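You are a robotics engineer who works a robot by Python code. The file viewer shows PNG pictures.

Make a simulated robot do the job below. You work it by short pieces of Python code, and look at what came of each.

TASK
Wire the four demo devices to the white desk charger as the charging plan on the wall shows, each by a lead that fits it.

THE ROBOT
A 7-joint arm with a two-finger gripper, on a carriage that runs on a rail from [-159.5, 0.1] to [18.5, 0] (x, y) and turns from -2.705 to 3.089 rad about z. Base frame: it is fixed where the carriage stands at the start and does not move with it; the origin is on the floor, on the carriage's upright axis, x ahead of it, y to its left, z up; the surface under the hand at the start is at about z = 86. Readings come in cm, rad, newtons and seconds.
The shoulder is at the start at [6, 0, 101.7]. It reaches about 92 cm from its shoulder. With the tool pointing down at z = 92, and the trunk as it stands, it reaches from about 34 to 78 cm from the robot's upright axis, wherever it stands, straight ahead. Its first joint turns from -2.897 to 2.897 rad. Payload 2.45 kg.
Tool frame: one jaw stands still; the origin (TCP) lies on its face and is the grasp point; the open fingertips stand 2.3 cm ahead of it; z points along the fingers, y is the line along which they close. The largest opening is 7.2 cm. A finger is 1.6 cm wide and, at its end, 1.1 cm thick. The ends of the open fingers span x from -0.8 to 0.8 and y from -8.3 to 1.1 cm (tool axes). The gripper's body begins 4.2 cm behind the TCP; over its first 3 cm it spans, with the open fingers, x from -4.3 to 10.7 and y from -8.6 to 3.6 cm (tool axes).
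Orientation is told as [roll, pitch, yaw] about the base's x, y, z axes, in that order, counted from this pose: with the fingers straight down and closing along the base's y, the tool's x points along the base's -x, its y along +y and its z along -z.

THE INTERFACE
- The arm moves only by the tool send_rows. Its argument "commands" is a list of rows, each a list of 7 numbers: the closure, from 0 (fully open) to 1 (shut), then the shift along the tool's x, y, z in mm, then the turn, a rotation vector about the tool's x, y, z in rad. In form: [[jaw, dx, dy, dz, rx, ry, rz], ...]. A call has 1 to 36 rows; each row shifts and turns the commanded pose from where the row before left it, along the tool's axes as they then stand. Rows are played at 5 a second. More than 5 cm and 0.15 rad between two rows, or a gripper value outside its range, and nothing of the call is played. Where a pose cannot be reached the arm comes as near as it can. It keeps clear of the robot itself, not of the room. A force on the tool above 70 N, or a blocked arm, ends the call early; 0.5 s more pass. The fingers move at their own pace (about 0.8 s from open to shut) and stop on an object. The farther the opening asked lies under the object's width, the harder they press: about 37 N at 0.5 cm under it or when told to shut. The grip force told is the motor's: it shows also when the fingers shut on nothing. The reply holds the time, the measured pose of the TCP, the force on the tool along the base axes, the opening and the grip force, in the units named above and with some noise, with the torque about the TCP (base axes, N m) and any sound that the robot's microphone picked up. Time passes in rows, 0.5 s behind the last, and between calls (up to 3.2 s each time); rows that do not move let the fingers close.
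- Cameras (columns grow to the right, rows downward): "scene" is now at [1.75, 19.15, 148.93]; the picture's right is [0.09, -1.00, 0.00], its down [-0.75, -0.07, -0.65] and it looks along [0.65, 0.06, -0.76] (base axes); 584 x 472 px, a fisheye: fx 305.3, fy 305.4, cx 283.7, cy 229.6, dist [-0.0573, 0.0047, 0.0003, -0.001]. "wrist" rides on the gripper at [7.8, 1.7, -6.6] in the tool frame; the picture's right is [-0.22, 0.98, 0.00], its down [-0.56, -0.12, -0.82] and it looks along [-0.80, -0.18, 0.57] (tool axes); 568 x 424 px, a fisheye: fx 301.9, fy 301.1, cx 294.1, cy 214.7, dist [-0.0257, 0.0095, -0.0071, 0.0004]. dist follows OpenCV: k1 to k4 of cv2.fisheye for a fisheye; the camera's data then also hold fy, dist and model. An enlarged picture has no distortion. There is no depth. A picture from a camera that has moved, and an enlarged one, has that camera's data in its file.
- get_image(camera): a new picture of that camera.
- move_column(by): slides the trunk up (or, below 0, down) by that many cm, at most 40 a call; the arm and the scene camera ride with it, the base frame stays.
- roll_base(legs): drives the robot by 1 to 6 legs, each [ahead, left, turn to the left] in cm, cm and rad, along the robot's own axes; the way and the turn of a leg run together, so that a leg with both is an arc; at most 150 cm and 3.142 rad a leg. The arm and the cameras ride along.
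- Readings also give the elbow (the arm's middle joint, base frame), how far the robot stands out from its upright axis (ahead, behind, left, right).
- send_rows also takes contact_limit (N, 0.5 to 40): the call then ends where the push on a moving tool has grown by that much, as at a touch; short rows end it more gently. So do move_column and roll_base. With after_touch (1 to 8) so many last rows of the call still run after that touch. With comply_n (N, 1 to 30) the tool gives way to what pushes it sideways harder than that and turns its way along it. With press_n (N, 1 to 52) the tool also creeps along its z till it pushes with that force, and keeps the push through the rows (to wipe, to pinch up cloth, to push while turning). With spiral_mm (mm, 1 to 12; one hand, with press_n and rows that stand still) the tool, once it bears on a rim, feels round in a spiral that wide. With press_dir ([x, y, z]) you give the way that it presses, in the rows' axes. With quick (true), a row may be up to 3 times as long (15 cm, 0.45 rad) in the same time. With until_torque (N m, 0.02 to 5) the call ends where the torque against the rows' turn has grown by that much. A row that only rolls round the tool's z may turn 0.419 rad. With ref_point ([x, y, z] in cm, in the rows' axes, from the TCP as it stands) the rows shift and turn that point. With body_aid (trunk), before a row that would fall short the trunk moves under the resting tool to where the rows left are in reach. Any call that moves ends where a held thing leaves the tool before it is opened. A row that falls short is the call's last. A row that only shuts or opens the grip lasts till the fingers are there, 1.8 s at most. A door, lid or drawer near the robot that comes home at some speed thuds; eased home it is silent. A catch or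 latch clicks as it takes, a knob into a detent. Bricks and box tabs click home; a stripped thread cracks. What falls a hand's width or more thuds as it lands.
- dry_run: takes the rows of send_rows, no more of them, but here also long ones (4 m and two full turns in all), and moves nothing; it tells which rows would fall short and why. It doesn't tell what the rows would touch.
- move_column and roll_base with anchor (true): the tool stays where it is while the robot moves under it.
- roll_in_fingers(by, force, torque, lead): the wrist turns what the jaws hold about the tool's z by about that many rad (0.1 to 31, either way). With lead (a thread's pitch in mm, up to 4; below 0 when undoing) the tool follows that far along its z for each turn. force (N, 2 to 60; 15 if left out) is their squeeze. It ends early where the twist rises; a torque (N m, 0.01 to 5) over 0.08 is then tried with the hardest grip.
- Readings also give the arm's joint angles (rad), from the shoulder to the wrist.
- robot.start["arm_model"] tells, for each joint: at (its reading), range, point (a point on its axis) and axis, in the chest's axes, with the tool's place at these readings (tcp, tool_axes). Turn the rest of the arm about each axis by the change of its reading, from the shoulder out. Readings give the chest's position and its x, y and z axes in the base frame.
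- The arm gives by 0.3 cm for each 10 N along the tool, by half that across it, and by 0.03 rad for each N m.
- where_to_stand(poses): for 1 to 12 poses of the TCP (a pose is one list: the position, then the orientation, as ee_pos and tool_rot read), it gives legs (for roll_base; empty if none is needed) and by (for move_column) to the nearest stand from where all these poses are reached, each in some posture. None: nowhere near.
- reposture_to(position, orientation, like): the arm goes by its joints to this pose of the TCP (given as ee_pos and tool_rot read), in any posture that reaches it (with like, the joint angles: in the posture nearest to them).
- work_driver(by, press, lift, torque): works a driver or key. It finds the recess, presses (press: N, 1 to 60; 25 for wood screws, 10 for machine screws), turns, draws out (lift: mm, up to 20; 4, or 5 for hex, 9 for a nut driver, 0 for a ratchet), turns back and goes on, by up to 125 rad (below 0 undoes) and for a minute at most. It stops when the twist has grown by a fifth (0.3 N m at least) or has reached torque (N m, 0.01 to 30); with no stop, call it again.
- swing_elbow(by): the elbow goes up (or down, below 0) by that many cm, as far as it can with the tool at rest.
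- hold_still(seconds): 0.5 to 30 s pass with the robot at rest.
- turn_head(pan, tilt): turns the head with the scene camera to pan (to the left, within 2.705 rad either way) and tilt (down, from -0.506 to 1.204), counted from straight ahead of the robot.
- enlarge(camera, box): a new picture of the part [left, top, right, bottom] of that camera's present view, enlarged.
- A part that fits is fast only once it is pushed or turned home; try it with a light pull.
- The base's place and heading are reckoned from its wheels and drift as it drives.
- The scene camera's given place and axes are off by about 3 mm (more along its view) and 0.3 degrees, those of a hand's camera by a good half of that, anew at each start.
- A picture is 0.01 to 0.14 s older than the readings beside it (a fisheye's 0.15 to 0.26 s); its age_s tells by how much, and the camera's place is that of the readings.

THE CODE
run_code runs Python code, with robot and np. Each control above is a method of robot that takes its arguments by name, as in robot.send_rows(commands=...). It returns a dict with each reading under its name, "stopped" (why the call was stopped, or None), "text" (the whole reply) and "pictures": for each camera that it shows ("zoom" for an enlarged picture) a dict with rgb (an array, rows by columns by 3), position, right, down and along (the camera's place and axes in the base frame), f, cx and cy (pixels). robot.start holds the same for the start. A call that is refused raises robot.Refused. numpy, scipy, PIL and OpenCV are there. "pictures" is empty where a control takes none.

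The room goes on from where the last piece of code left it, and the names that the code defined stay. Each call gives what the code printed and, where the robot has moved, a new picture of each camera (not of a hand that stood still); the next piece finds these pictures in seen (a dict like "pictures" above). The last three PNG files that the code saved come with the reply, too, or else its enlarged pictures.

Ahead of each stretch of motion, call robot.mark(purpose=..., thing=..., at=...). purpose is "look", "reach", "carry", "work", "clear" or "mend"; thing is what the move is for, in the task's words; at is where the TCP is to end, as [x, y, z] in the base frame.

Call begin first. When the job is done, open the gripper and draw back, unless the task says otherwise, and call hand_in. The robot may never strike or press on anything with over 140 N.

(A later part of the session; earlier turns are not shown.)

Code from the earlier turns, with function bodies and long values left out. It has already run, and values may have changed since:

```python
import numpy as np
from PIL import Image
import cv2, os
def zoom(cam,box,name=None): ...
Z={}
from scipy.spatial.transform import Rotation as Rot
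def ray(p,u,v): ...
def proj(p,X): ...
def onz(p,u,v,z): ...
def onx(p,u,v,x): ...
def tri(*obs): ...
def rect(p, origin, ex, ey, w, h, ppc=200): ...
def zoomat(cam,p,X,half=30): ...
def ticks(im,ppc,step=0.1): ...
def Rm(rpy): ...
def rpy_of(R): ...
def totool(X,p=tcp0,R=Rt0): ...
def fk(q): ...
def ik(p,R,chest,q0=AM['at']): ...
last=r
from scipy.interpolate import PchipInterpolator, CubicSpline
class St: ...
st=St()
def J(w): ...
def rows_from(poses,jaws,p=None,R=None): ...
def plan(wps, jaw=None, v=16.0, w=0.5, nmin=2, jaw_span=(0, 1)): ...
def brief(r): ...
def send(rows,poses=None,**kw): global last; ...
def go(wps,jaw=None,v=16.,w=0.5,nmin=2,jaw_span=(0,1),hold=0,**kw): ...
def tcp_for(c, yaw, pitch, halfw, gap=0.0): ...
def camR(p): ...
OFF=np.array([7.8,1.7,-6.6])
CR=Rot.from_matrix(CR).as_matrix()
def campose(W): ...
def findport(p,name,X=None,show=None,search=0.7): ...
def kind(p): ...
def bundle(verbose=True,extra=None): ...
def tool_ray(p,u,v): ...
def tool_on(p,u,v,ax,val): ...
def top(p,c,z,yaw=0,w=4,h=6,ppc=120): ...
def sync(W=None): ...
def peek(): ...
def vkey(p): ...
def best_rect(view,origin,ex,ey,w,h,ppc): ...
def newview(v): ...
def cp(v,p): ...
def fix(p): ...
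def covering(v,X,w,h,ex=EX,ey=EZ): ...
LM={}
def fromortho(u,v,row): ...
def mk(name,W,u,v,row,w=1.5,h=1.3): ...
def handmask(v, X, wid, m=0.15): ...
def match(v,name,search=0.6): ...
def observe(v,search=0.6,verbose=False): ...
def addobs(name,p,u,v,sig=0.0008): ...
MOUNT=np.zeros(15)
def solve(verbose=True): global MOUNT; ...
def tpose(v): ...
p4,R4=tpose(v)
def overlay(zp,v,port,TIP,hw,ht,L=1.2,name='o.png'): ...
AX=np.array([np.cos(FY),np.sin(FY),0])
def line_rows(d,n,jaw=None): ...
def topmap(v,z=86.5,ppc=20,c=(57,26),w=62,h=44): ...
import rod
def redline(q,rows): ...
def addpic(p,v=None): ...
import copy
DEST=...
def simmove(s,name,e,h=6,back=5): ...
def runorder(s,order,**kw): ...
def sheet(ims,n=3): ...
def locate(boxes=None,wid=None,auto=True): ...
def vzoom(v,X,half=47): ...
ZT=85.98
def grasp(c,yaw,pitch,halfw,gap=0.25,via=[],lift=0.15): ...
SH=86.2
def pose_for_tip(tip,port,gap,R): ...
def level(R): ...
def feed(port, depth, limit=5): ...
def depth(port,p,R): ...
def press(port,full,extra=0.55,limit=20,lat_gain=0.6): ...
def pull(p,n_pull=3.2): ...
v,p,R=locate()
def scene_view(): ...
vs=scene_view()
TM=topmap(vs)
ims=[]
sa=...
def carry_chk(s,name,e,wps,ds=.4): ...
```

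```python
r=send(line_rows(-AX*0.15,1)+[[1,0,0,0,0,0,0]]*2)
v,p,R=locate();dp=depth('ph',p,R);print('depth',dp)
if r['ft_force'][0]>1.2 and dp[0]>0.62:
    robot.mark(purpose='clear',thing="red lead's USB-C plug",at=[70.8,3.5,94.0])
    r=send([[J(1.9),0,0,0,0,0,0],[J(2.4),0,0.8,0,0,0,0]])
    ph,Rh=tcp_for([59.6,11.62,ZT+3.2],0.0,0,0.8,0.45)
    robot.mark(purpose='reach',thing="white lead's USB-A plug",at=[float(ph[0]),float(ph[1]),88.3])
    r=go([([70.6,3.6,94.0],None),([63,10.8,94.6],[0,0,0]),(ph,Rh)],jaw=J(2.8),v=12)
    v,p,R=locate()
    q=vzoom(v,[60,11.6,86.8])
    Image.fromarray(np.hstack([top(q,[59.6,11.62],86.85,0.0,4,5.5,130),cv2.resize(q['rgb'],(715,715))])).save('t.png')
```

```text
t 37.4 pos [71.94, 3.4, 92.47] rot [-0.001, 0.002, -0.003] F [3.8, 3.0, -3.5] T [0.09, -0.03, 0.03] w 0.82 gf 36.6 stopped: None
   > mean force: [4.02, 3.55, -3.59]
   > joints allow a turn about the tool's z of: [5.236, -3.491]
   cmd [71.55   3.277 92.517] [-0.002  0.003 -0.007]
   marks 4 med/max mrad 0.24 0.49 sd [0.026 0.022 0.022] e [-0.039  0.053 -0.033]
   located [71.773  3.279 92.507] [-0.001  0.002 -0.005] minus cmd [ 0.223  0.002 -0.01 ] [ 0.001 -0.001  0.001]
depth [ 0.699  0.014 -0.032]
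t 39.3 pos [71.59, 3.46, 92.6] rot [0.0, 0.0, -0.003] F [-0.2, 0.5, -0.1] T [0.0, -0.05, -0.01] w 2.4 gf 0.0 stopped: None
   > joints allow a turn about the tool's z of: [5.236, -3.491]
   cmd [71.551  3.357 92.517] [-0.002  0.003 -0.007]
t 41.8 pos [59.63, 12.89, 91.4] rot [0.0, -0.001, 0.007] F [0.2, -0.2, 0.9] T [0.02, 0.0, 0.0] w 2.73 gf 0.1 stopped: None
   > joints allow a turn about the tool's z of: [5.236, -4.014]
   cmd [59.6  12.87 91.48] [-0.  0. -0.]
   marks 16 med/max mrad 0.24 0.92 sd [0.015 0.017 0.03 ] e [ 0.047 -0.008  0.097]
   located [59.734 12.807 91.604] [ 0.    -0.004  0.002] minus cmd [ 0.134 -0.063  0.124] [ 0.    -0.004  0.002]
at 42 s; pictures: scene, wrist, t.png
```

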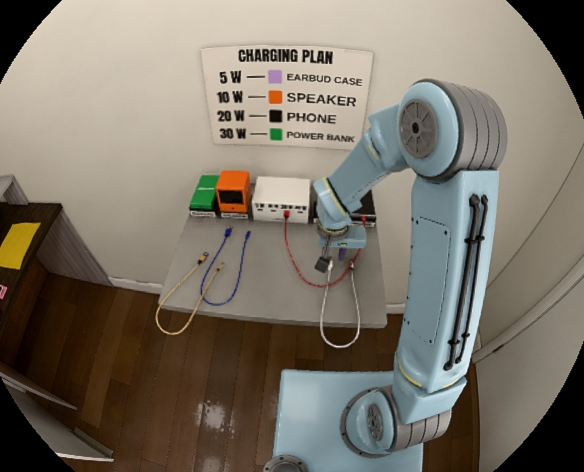

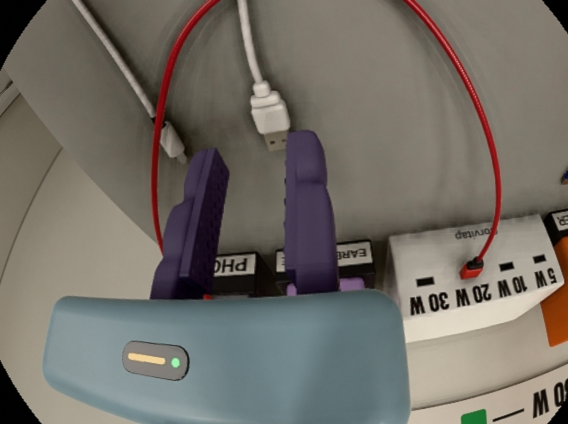

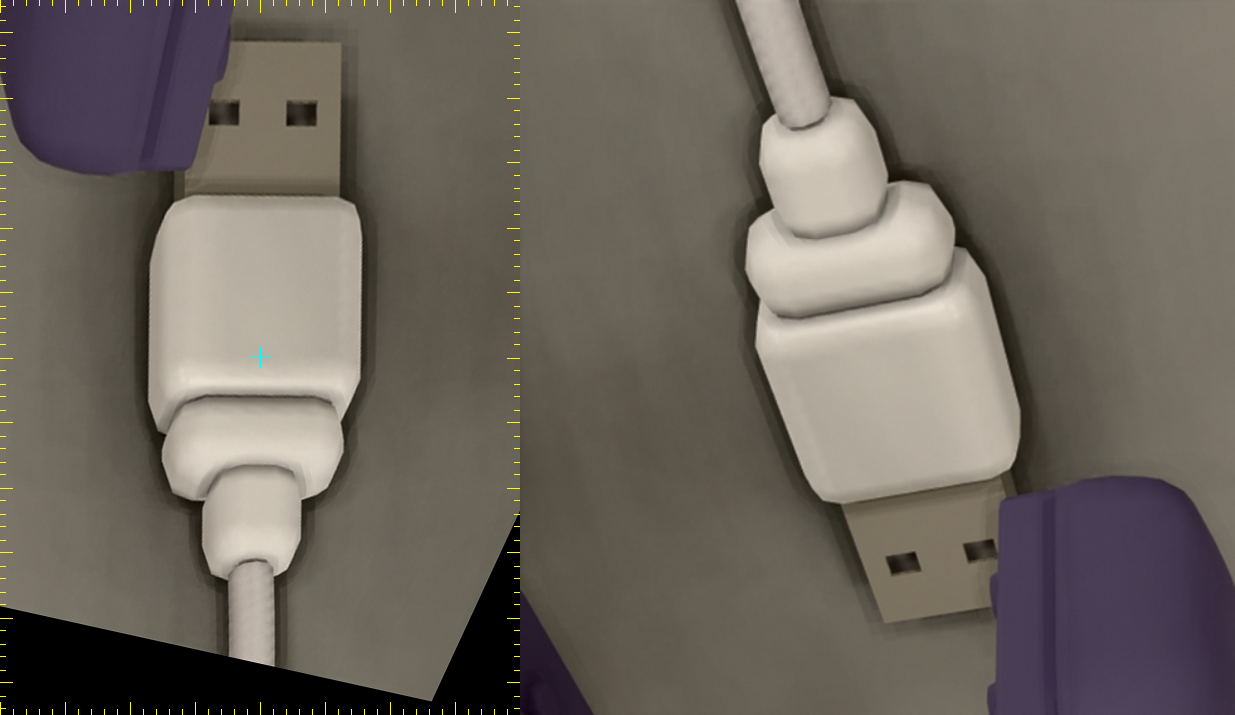

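```python
st.p,st.R=p.copy(),R.copy()
r=grasp([59.74,11.62],-0.008,0,0.8,gap=0.3)
v,p,R=locate()
q=vzoom(v,p+R@[-0.8,-0.89,1.6])
Image.fromarray(np.hstack([top(q,p+R@[0,-0.89,0],86.83,rpy_of(R)[2],4,5.5,130),cv2.resize(q['rgb'],(715,715))])).save('t.png')
```

```text
t 45.6 pos [59.52, 12.77, 88.5] rot [0.0, 0.008, -0.004] F [-1.2, 0.1, -0.4] T [0.01, 0.01, 0.06] w 1.46 gf 37.0 stopped: None
   > joints allow a turn about the tool's z of: [5.236, -4.014]
   > a touch in row 12; it went on from row 16
   cmd [59.748 12.59  87.955] [ 0.     0.    -0.008]
   marks 15 med/max mrad 0.17 1.12 sd [0.031 0.028 0.032] e [-0.097  0.006  0.021]
   located [59.589 12.684 88.312] [-0.     0.005 -0.005] minus cmd [-0.158  0.094  0.357] [-0.     0.005  0.003]
at 46 s; pictures: scene, wrist, t.png
```

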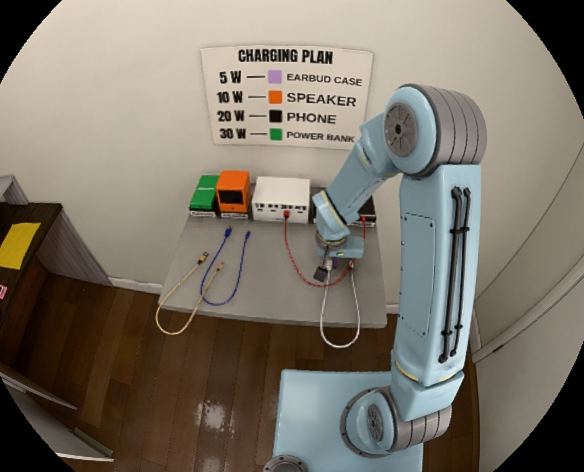

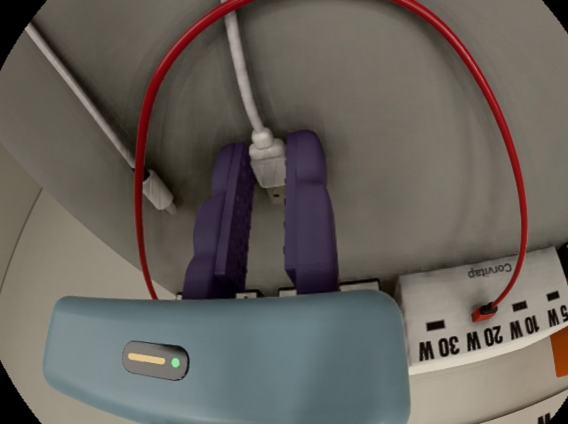

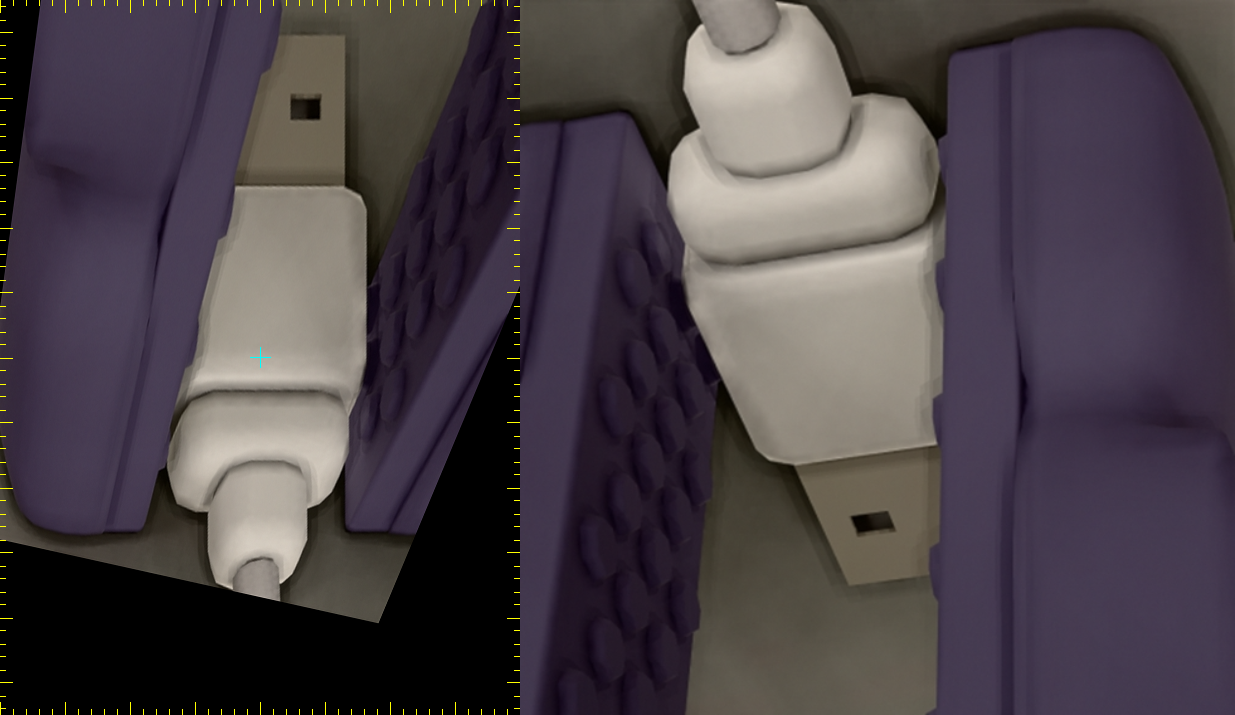

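```python
zw=zoom('wrist',[225,115,320,210]);
def tray(z,u,v):
    d=np.array([(u-z['cx'])/z['f'],(v-z['cy'])/z['f'],1]);return CR@d
def ton(z,u,v,ax,val):
    d=tray(z,u,v);return OFF+d*(val-OFF[ax])/d[ax]
def tproj(z,X):
    c=(np.atleast_2d(X)-OFF)@CR;return np.c_[z['f']*c[:,0]/c[:,2]+z['cx'],z['f']*c[:,1]/c[:,2]+z['cy']]
def trect(z,zt,c=(-1.0,-0.8),w=2.4,h=4.6,ppc=160):
    q=dict(z);q['position']=OFF;q['right'],q['down'],q['along']=CR.T
    im=ticks(rect(q,[c[0],c[1],zt],[0,-1,0],[1,0,0],w,h,ppc),ppc);H,W=im.shape[:2];cv2.drawMarker(im,(W//2,H//2),(0,255,255),cv2.MARKER_CROSS,20,1);return im
print('shell top expected at tool z',(SH+0.625-(p+R@[-2,-0.9,0])[2])/R[2,2],' red was',(SH+0.625-(p4+R4@[-2,-0.9,0])[2])/R4[2,2])
Image.fromarray(np.hstack([trect(Z['w4p'],1.48),trect(zw,1.48),cv2.resize(zw['rgb'],(736,736))])).save('t.png')
```

```text
shell top expected at tool z 1.4778237708176725  red was 1.4852423502443697
at 46 s; pictures: t.png
```

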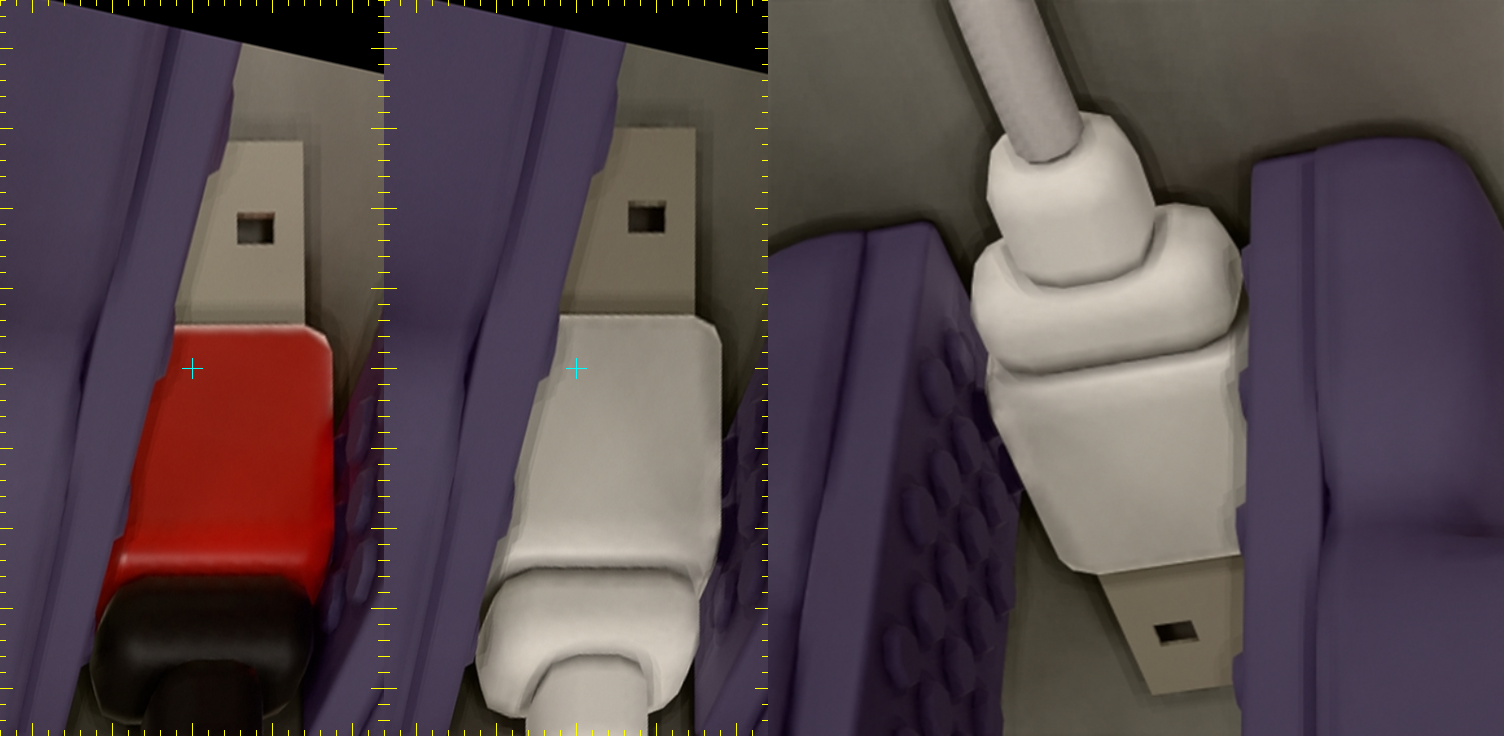

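```python
st.p,st.R=p.copy(),R.copy()
TIP=np.array([-2.44,-0.935,1.655]);RI=level(R);pt=pose_for_tip(TIP,'10',0.5,RI);print(pt)
def tw(t,R=None): R=RI if R is None else (Rm(R) if np.ndim(R)==1 else R);return (np.array(t,float)-R@TIP,R)
robot.mark(purpose='carry',thing="white lead's USB-A plug to the charger's 10 W port",at=[float(x) for x in pt+[1.7,0,0]])
r=go([tw([64.3,12.4,90.0]),tw([69,20.5,93.0]),tw([71.0,26.2,92.9]),tw([71.8,26.95,91.9]),(pt,RI)],v=10)
v,p,R=locate()
zp=zoom('wrist',[225,115,320,210]);v['pics'].append(zp);overlay(zp,v,'10',TIP,0.585,0.225,L=1.16)
```

```text
[70.151 27.857 92.362]
t 49.5 pos [70.29, 27.88, 92.41] rot [0.0, 0.008, -0.004] F [-0.2, 0.7, -0.1] T [0.01, 0.01, 0.0] w 1.46 gf 36.9 stopped: None
   > joints allow a turn about the tool's z of: [4.538, -3.84]
   cmd [70.151 27.857 92.362] [-0.     0.005 -0.002]
   marks 19 med/max mrad 0.17 0.89 sd [0.009 0.005 0.009] e [-0.063  0.021  0.012]
   located [70.195 27.746 92.27 ] [-0.     0.005 -0.004] minus cmd [ 0.044 -0.11  -0.092] [ 0.     0.    -0.002]
   port minus tip [0.458 0.113 0.063]
at 49 s; pictures: scene, wrist, o.png
```

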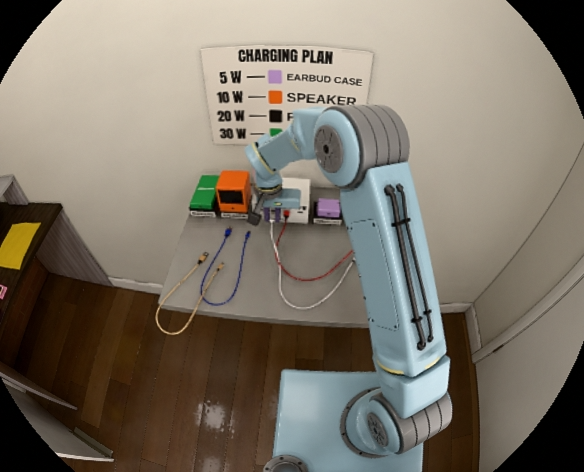

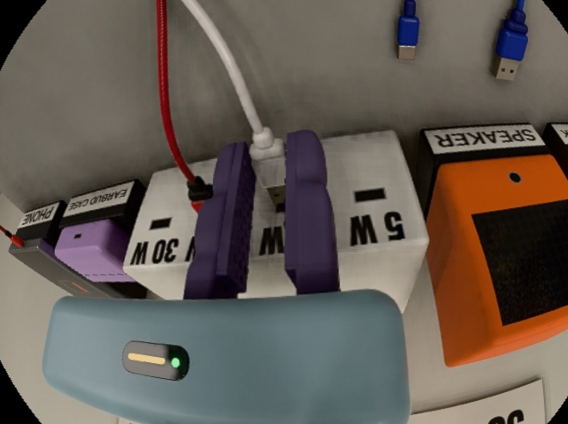

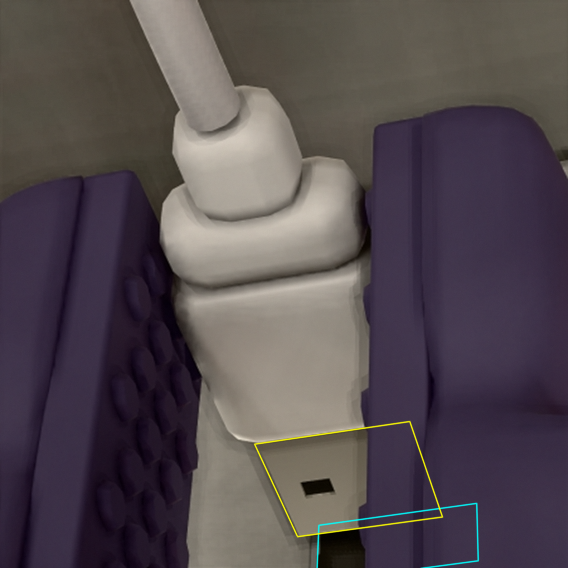

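```python
def show(v,port,hw,ht,L):
    zp=zoom('wrist',[225,115,320,210]);v['pics'].append(zp);overlay(zp,v,port,TIP,hw,ht,L=L)
st.p,st.R=p.copy(),R.copy()
robot.mark(purpose='work',thing="push the white lead's USB-A plug into the 10 W port",at=[float(x) for x in p+AX*1.65])
r=feed('10',0.5)
if not r['stopped']:
    r=press('10',1.19,extra=0.6,limit=22,lat_gain=0)
v,p,R=locate();print('depth',depth('10',p,R));show(v,'10',0.585,0.225,1.16)
```

```text
gap 0.458 lateral [0.    0.113 0.093]
t 52.2 pos [70.98, 27.94, 92.45] rot [0.0, 0.011, -0.001] F [-3.0, 0.6, 1.4] T [0.01, 0.09, -0.01] w 1.46 gf 36.6 stopped: None
   > joints allow a turn about the tool's z of: [4.538, -3.665]
   cmd [71.153 27.858 92.363] [-0.     0.005 -0.004]
t 55.0 pos [71.92, 27.95, 92.38] rot [-0.002, 0.022, -0.008] F [-16.2, -1.5, 2.2] T [-0.02, 0.24, -0.11] w 1.46 gf 37.0 stopped: None
   > joints allow a turn about the tool's z of: [4.538, -3.665]
   > heard: snap
   cmd [72.443 27.855 92.363] [-0.     0.005 -0.004]
   marks 19 med/max mrad 0.14 1.82 sd [0.008 0.005 0.007] e [-0.124 -0.089 -0.106]
   located [71.874 27.854 92.407] [-0.001  0.017 -0.007] minus cmd [-0.569 -0.002  0.045] [-0.001  0.012 -0.004]
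depth [ 1.196 -0.015  0.015]
   port minus tip [-1.196  0.015 -0.045]
at 55 s; pictures: scene, wrist, o.png
```

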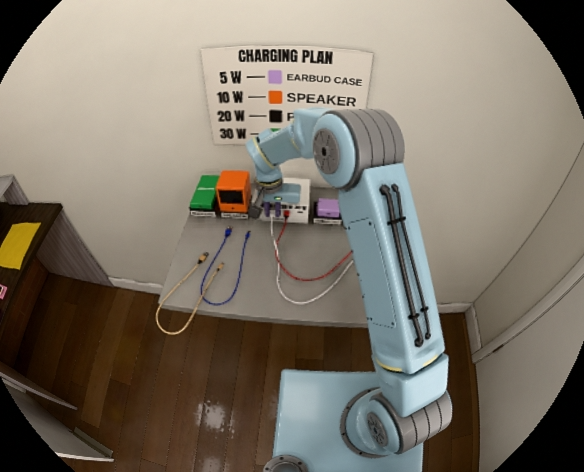

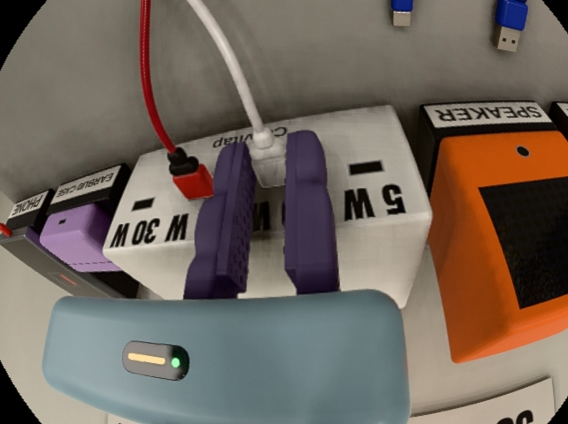

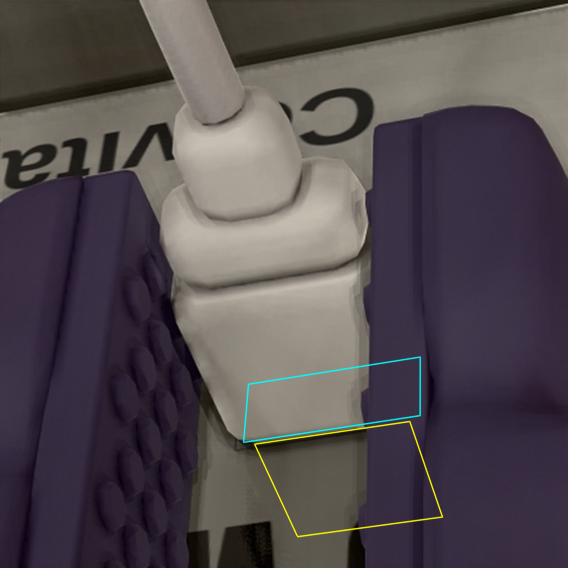

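```python
def pull(p,more=0.21):
    over=(st.p-p)@AX
    return send(line_rows(-AX*(over+more),3)+[[1,0,0,0,0,0,0]]*2)
robot.mark(purpose='work',thing="light pull on the white lead's USB-A plug",at=[float(x) for x in p])
r=pull(p)
v,p,R=locate();print('depth',depth('10',p,R))
vs=scene_view();TM=topmap(vs)
BASE={}
for mu in (.5,.9):
    sa=rod.Sim(['red','white','blue','tan'],EI=2000,mu=mu);sa.settle(10)
    sa.carry('red',0,[(67,25.3,89.6,.17),(72.5,23.33,90.67,0),(74.25,23.33,90.67,0)],ds=.5)
    sa.carry('red',1,[(68.3,17.7,91.5,.1),(69.3,8,93.5,0),(72.5,2.7,90.7,0),(73.7,2.7,90.7,0)],ds=.5)
    sa.carry('white',0,[(64.3,12.4,90,0),(69,20.5,93,0),(71,26.2,92.9,0),(72.5,26.9,90.7,0),(74.25,26.9,90.7,0)],ds=.5)
    BASE[mu]=sa
Image.fromarray(TM).save('top.png')
Image.fromarray(BASE[.9].draw(TM.copy())).save('sim.png')
```

```text
t 56.1 pos [71.88, 27.92, 92.35] rot [0.002, 0.003, 0.0] F [4.2, 2.8, -1.7] T [0.03, -0.07, 0.06] w 1.46 gf 37.1 stopped: None
   > mean force: [3.83, 2.08, -1.67]
   > joints allow a turn about the tool's z of: [4.538, -3.665]
   cmd [71.664 27.857 92.363] [-0.     0.005 -0.004]
   marks 19 med/max mrad 0.11 1.68 sd [0.008 0.005 0.007] e [-0.204 -0.005  0.07 ]
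   located [71.841 27.834 92.382] [ 0.002  0.001 -0.001] minus cmd [ 0.177 -0.023  0.02 ] [ 0.002 -0.004  0.002]
depth [ 1.196 -0.015  0.026]
at 56 s; pictures: scene, wrist, top.png, sim.png
```

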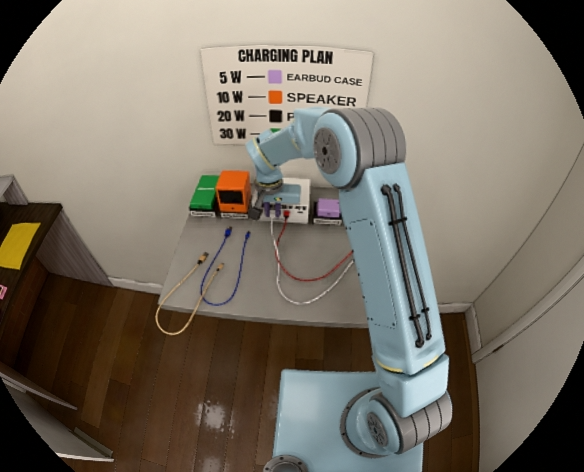

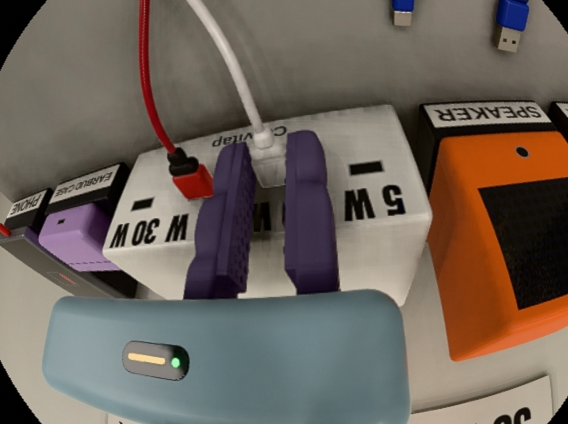

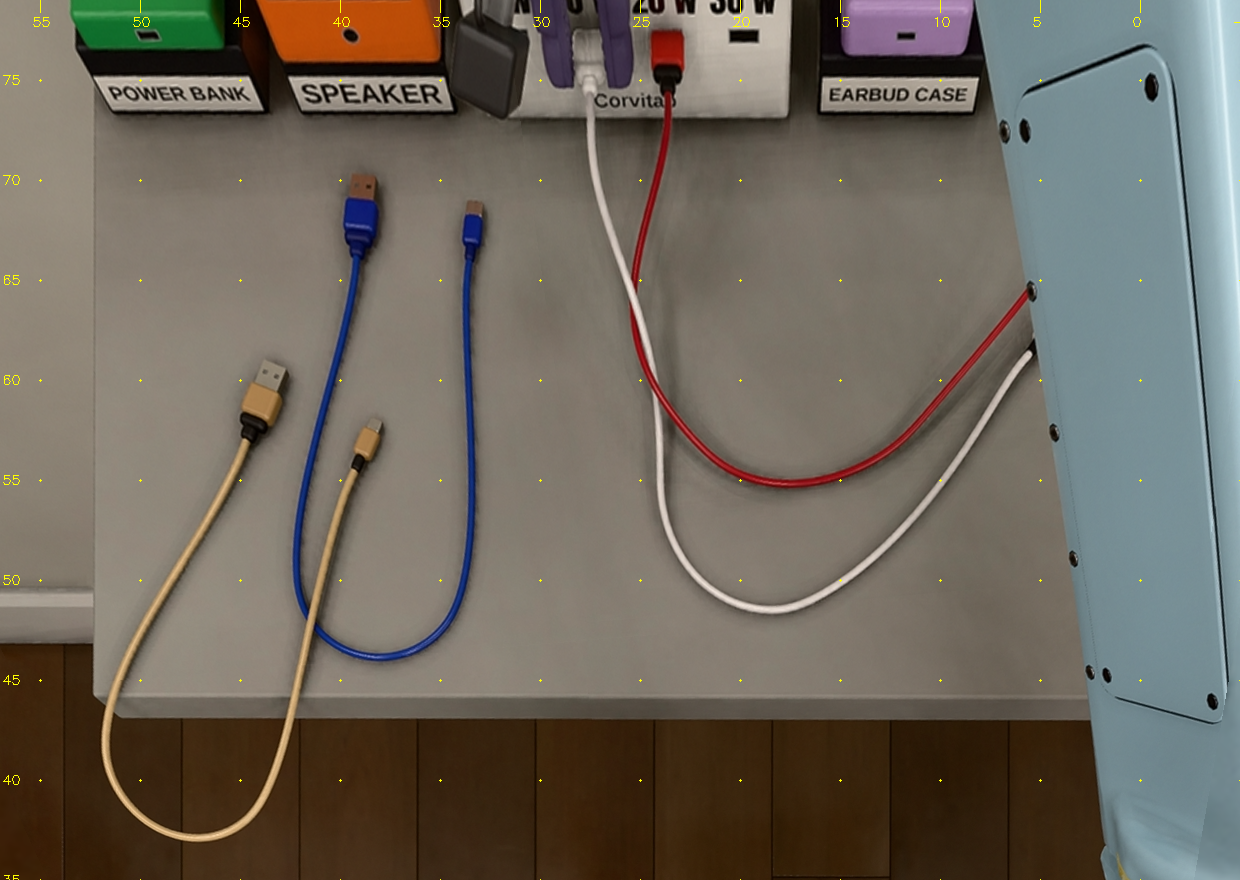

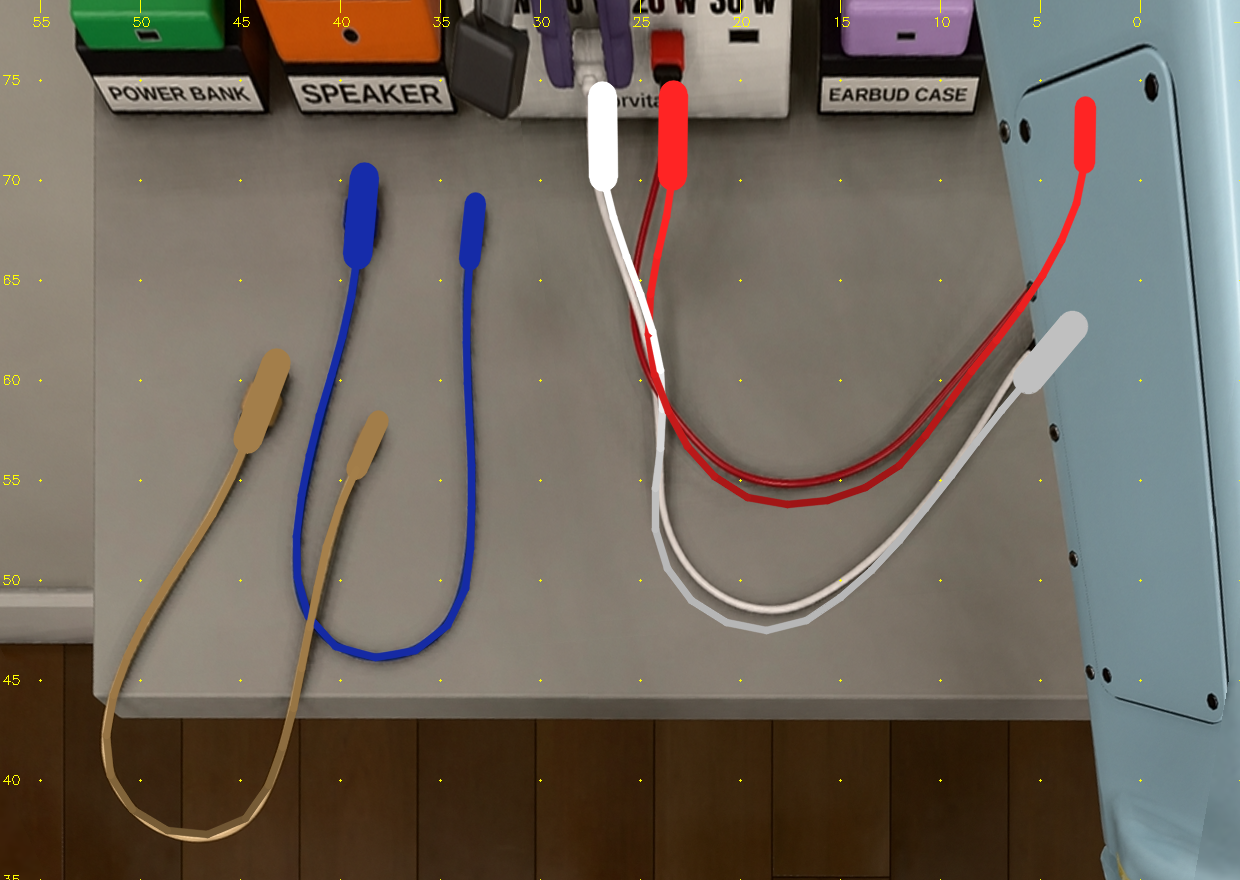

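```python
def pickinfo(s,name,e):
    L=s.ld[name];p_,yw,ro=s.plug(name,e);X=L.nodes();t=(X[0]-X[1]) if e==0 else (X[-1]-X[-2]);pit=np.arcsin(t[2]/np.linalg.norm(t))
    Rz=Rot.from_euler('z',yw).as_matrix();best=(9,None,None);bk=2.35 if e==0 else 1.8;hw=.8 if e==0 else .5
    for n,O in s.ld.items():
        X=O.nodes();P=np.vstack([X[:-1]*(1-t)+X[1:]*t for t in(0,.25,.5,.75)]);ii=np.tile(np.arange(len(X)-1),4);rr=O.rad[ii]
        if n==name: k=(ii>3) if e==0 else (ii<len(X)-5);P=P[k];rr=rr[k]
        Q=(P-p_)@Rz;dd=np.linalg.norm(np.maximum(np.maximum([-bk-.8,-hw-.6-1.3,-.4]-Q,Q-[-bk+.8,hw+.3+1.3,12]),0),axis=1)-rr
        if dd.min()<best[0]: best=(round(float(dd.min()),2),n,Q[dd.argmin()].round(1))
    print(f'{name}{e} tip',p_.round(1),'yaw %.2f pitch %.2f roll %.2f'%(yw,pit,ro),'room',*best)
def wps_for(s,name,e,h=6.5):
    p_,yw,ro=s.plug(name,e);P=LM[DEST[name,e]];dy=P[1]-p_[1];xb=min(p_[0]+2,70)
    return [(xb,p_[1]+.1*dy,86.6+h*.65,yw*.8),((xb+71)/2,p_[1]+.55*dy,86.6+h,yw*.3),(71.3,P[1]-.03*dy,92.6,0),(P[0]-.6,P[1],P[2],0),(P[0]+(1.18 if e==0 else .7),P[1],P[2],0)]
def runorder(s,order,**kw):
    ims=[];s=copy.deepcopy(s)
    for name,e in order:
        pickinfo(s,name,e);carry_chk(s,name,e,wps_for(s,name,e,**kw),ds=.45)
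        ims.append(cv2.resize(s.draw()[80:],None,fx=.4,fy=.4,interpolation=cv2.INTER_AREA));cv2.putText(ims[-1],f'{name}{e}',(3,14),0,.5,(255,255,0),1)
    return s,ims
ims=[]
for mu in (.5,.9):
    s,im=runorder(BASE[mu],[('tan',1),('tan',0),('blue',1),('blue',0),('white',1)]);ims+=im+[im[0]*0];print()
Image.fromarray(sheet(ims)).save('sim.png')
```

```text
tan1 tip [58.  38.1 86.5] yaw -0.42 pitch -0.04 roll 0.06 room 0.26 blue [-2.5  2.5 -0.1]
   least clearance 1.29 blue [58.4 37.6 87.7]
tan0 tip [61.3 45.  86.6] yaw 1.24 pitch -0.01 roll 0.00 room 1.28 blue [-4.6 -3.  -0.2]
   least clearance 1.4 white [72.  30.6 91.3]
blue1 tip [69.  33.3 86.5] yaw -0.08 pitch 0.01 roll -0.00 room 0.67 tan [-0.6 -3.1  3.9]
   least clearance 1.37 tan [69.3 33.4 88. ]
blue0 tip [70.4 38.  86.6] yaw -0.53 pitch 0.01 roll 0.00 room 4.99 blue [-7.5  5.2  3.3]
   least clearance 1.22 red [71.9 19.8 91.3]
white1 tip [64.4  2.1 86.7] yaw -0.87 pitch 0.02 roll 0.01 room -0.17 red [-2.4  2.   2.6]
   least clearance -0.17 red [64.8  2.7 87.7]

tan1 tip [58.  38.1 86.5] yaw -0.42 pitch -0.04 roll 0.06 room 0.26 blue [-2.5  2.5 -0.1]
   least clearance 1.29 blue [58.4 37.6 87.7]
tan0 tip [61.2 44.9 86.6] yaw 1.22 pitch -0.01 roll 0.00 room 1.04 blue [-4.4 -2.7 -0.2]
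   least clearance 1.26 blue [61.6 44.7 87.7]
blue1 tip [69.1 33.4 86.5] yaw -0.05 pitch 0.01 roll -0.00 room 0.67 tan [-0.8 -3.2  3.9]
   least clearance 1.41 tan [69.4 33.5 88. ]
blue0 tip [70.3 38.3 86.6] yaw -0.33 pitch 0.01 roll 0.00 room 4.41 blue [-6.6  5.4  3.1]
   least clearance 1.22 red [71.9 19.8 91.3]
white1 tip [62.9  2.5 86.7] yaw -0.88 pitch 0.02 roll 0.01 room 0.15 red [-2.6  2.4  2.3]
   least clearance -0.17 red [63.3  3.2 87.7]
at 56 s; pictures: sim.png
```

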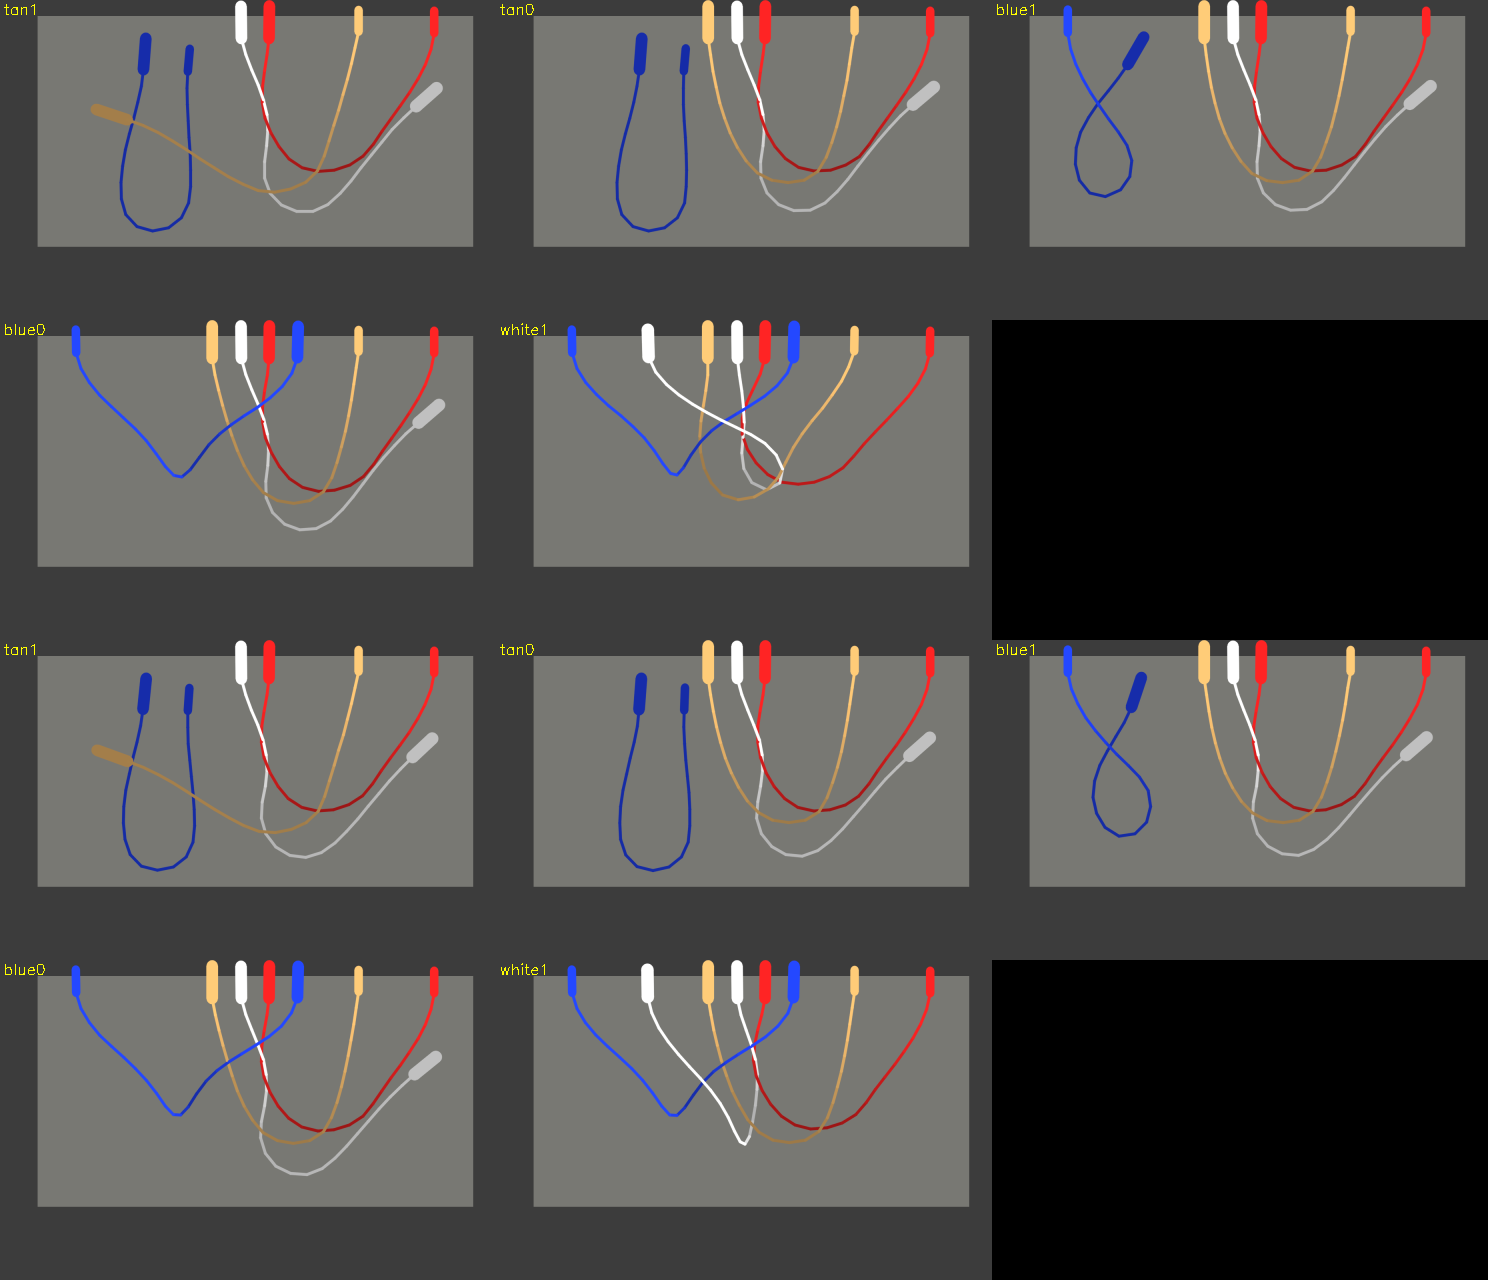

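```python
robot.mark(purpose='clear',thing="white lead's USB-A plug",at=[71.0,28.1,94.0])
r=send([[J(1.95),0,0,0,0,0,0],[J(1.95),0,1.2,0,0,0,0]])
ph,Rh=tcp_for([56.3,38.75,ZT+3.4],-0.45,0,0.48,0.3)
robot.mark(purpose='reach',thing="tan lead's small plug",at=[float(ph[0]),float(ph[1]),88.3])
r=go([([70.9,28.1,94.0],None),([62,35.5,94.6],[0,0,-0.3]),(ph,Rh)],jaw=J(2.1),jaw_span=(0.4,1),v=12)
v,p,R=locate()
q=vzoom(v,[56.8,38.55,86.7])
Image.fromarray(np.hstack([top(q,[56.45,38.7],86.65,-0.45,4,5.5,130),cv2.resize(q['rgb'],(715,715))])).save('t.png')
```

```text
t 57.5 pos [71.71, 28.16, 92.39] rot [0.002, 0.003, 0.0] F [-0.4, -0.1, 0.4] T [0.05, 0.02, -0.04] w 1.95 gf 0.1 stopped: None
   > joints allow a turn about the tool's z of: [4.538, -3.665]
   cmd [71.664 27.977 92.363] [-0.     0.005 -0.004]
t 60.6 pos [56.67, 39.53, 91.65] rot [0.0, -0.006, -0.45] F [0.2, 0.8, 0.2] T [-0.02, 0.01, -0.01] w 2.09 gf 0.1 stopped: None
   > joints allow a turn about the tool's z of: [3.84, -4.712]
   cmd [56.639 39.452 91.68 ] [ 0.    0.   -0.45]
   marks 10 med/max mrad 0.12 0.78 sd [0.021 0.032 0.036] e [ 0.174 -0.128 -0.03 ]
   located [56.769 39.263 91.571] [-0.001 -0.007 -0.45 ] minus cmd [ 0.13  -0.189 -0.109] [-0.001 -0.007  0.   ]
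at 61 s; pictures: scene, wrist, t.png
```

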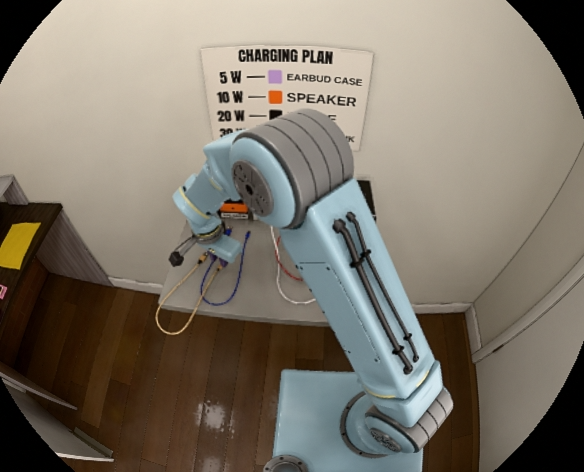

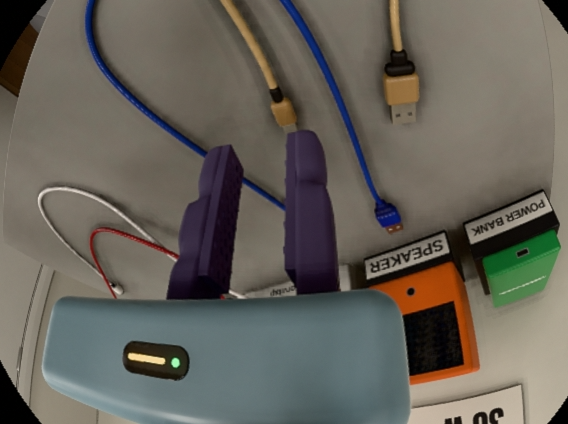

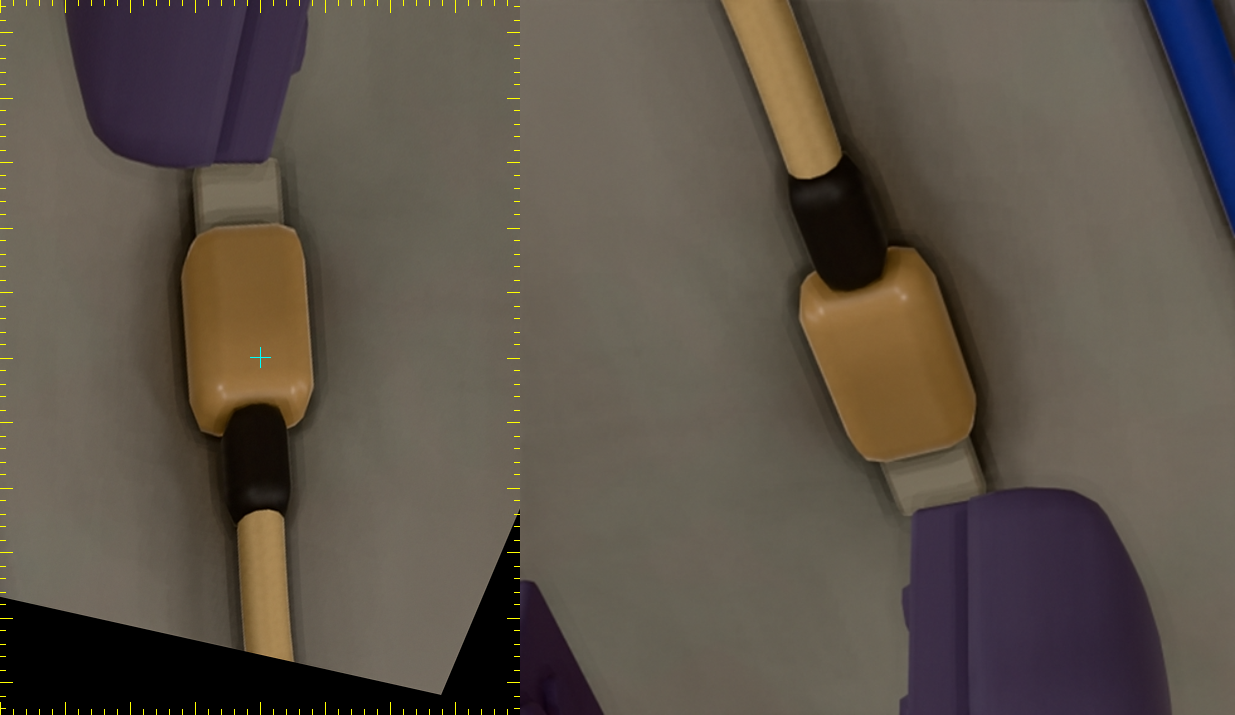

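```python
qT=q;q0=fix(Z['i'])
ims=[np.hstack([top(qq,[56.9,38.58],z,-0.385,2.2,3.6,130) for z in (86.5,86.6,86.7,86.8,86.9)]) for qq in (qT,q0)]
Image.fromarray(np.vstack(ims)).save('t.png')
```

```text
at 61 s; pictures: t.png
```

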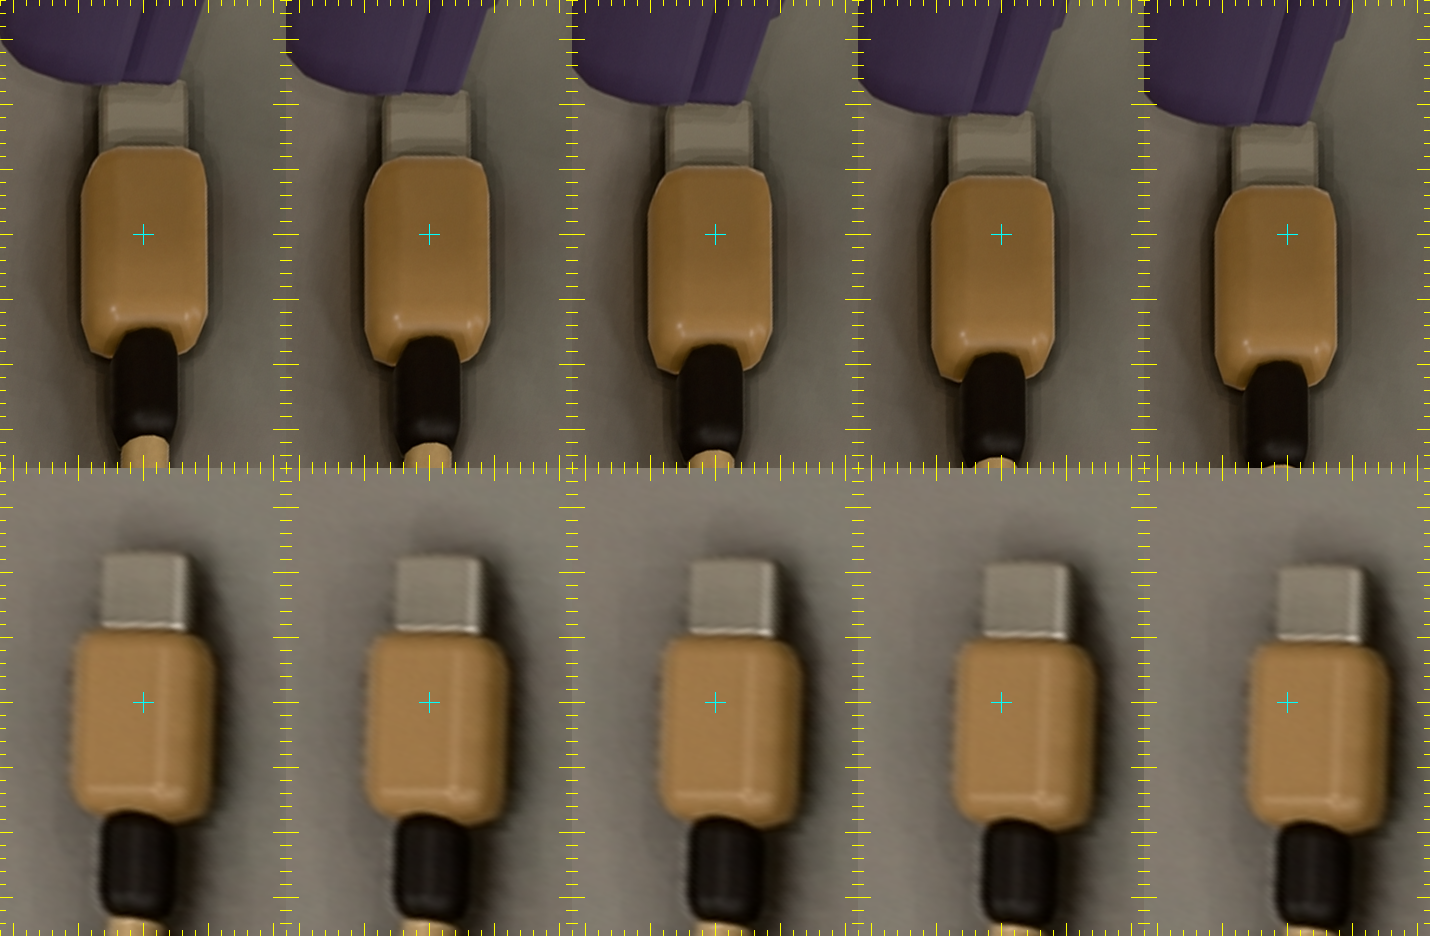

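```python
st.p,st.R=p.copy(),R.copy()
ph,Rh=tcp_for([56.57,38.715,ZT+1.3],-0.385,0,0.47,0.28)
r=grasp([56.57,38.715],-0.385,0,0.47,gap=0.28,via=[(ph,Rh)])
v,p,R=locate()
zw=zoom('wrist',[225,115,320,210]);v['pics'].append(zw)
zt=(86.48+0.09-(p+R@[-1.7,-0.6,0])[2])/R[2,2];print('shell top at tool z',zt)
Image.fromarray(np.hstack([trect(zw,zt,c=(-0.5,-0.56)),cv2.resize(zw['rgb'],(736,736))])).save('t.png')
```

```text
t 64.8 pos [56.75, 39.55, 88.47] rot [0.0, 0.005, -0.385] F [-0.3, 0.6, -0.5] T [0.01, -0.02, -0.03] w 0.84 gf 37.0 stopped: None
   > joints allow a turn about the tool's z of: [4.014, -4.538]
   > a touch in row 14; it went on from row 16
   cmd [56.81  39.308 87.955] [ 0.     0.    -0.385]
   marks 7 med/max mrad 0.08 1.45 sd [0.022 0.041 0.04 ] e [ 0.151 -0.022  0.015]
   located [56.733 39.346 88.316] [-0.     0.005 -0.386] minus cmd [-0.077  0.038  0.361] [-0.     0.005 -0.001]
shell top at tool z 1.7380067406063993
at 65 s; pictures: scene, wrist, t.png
```

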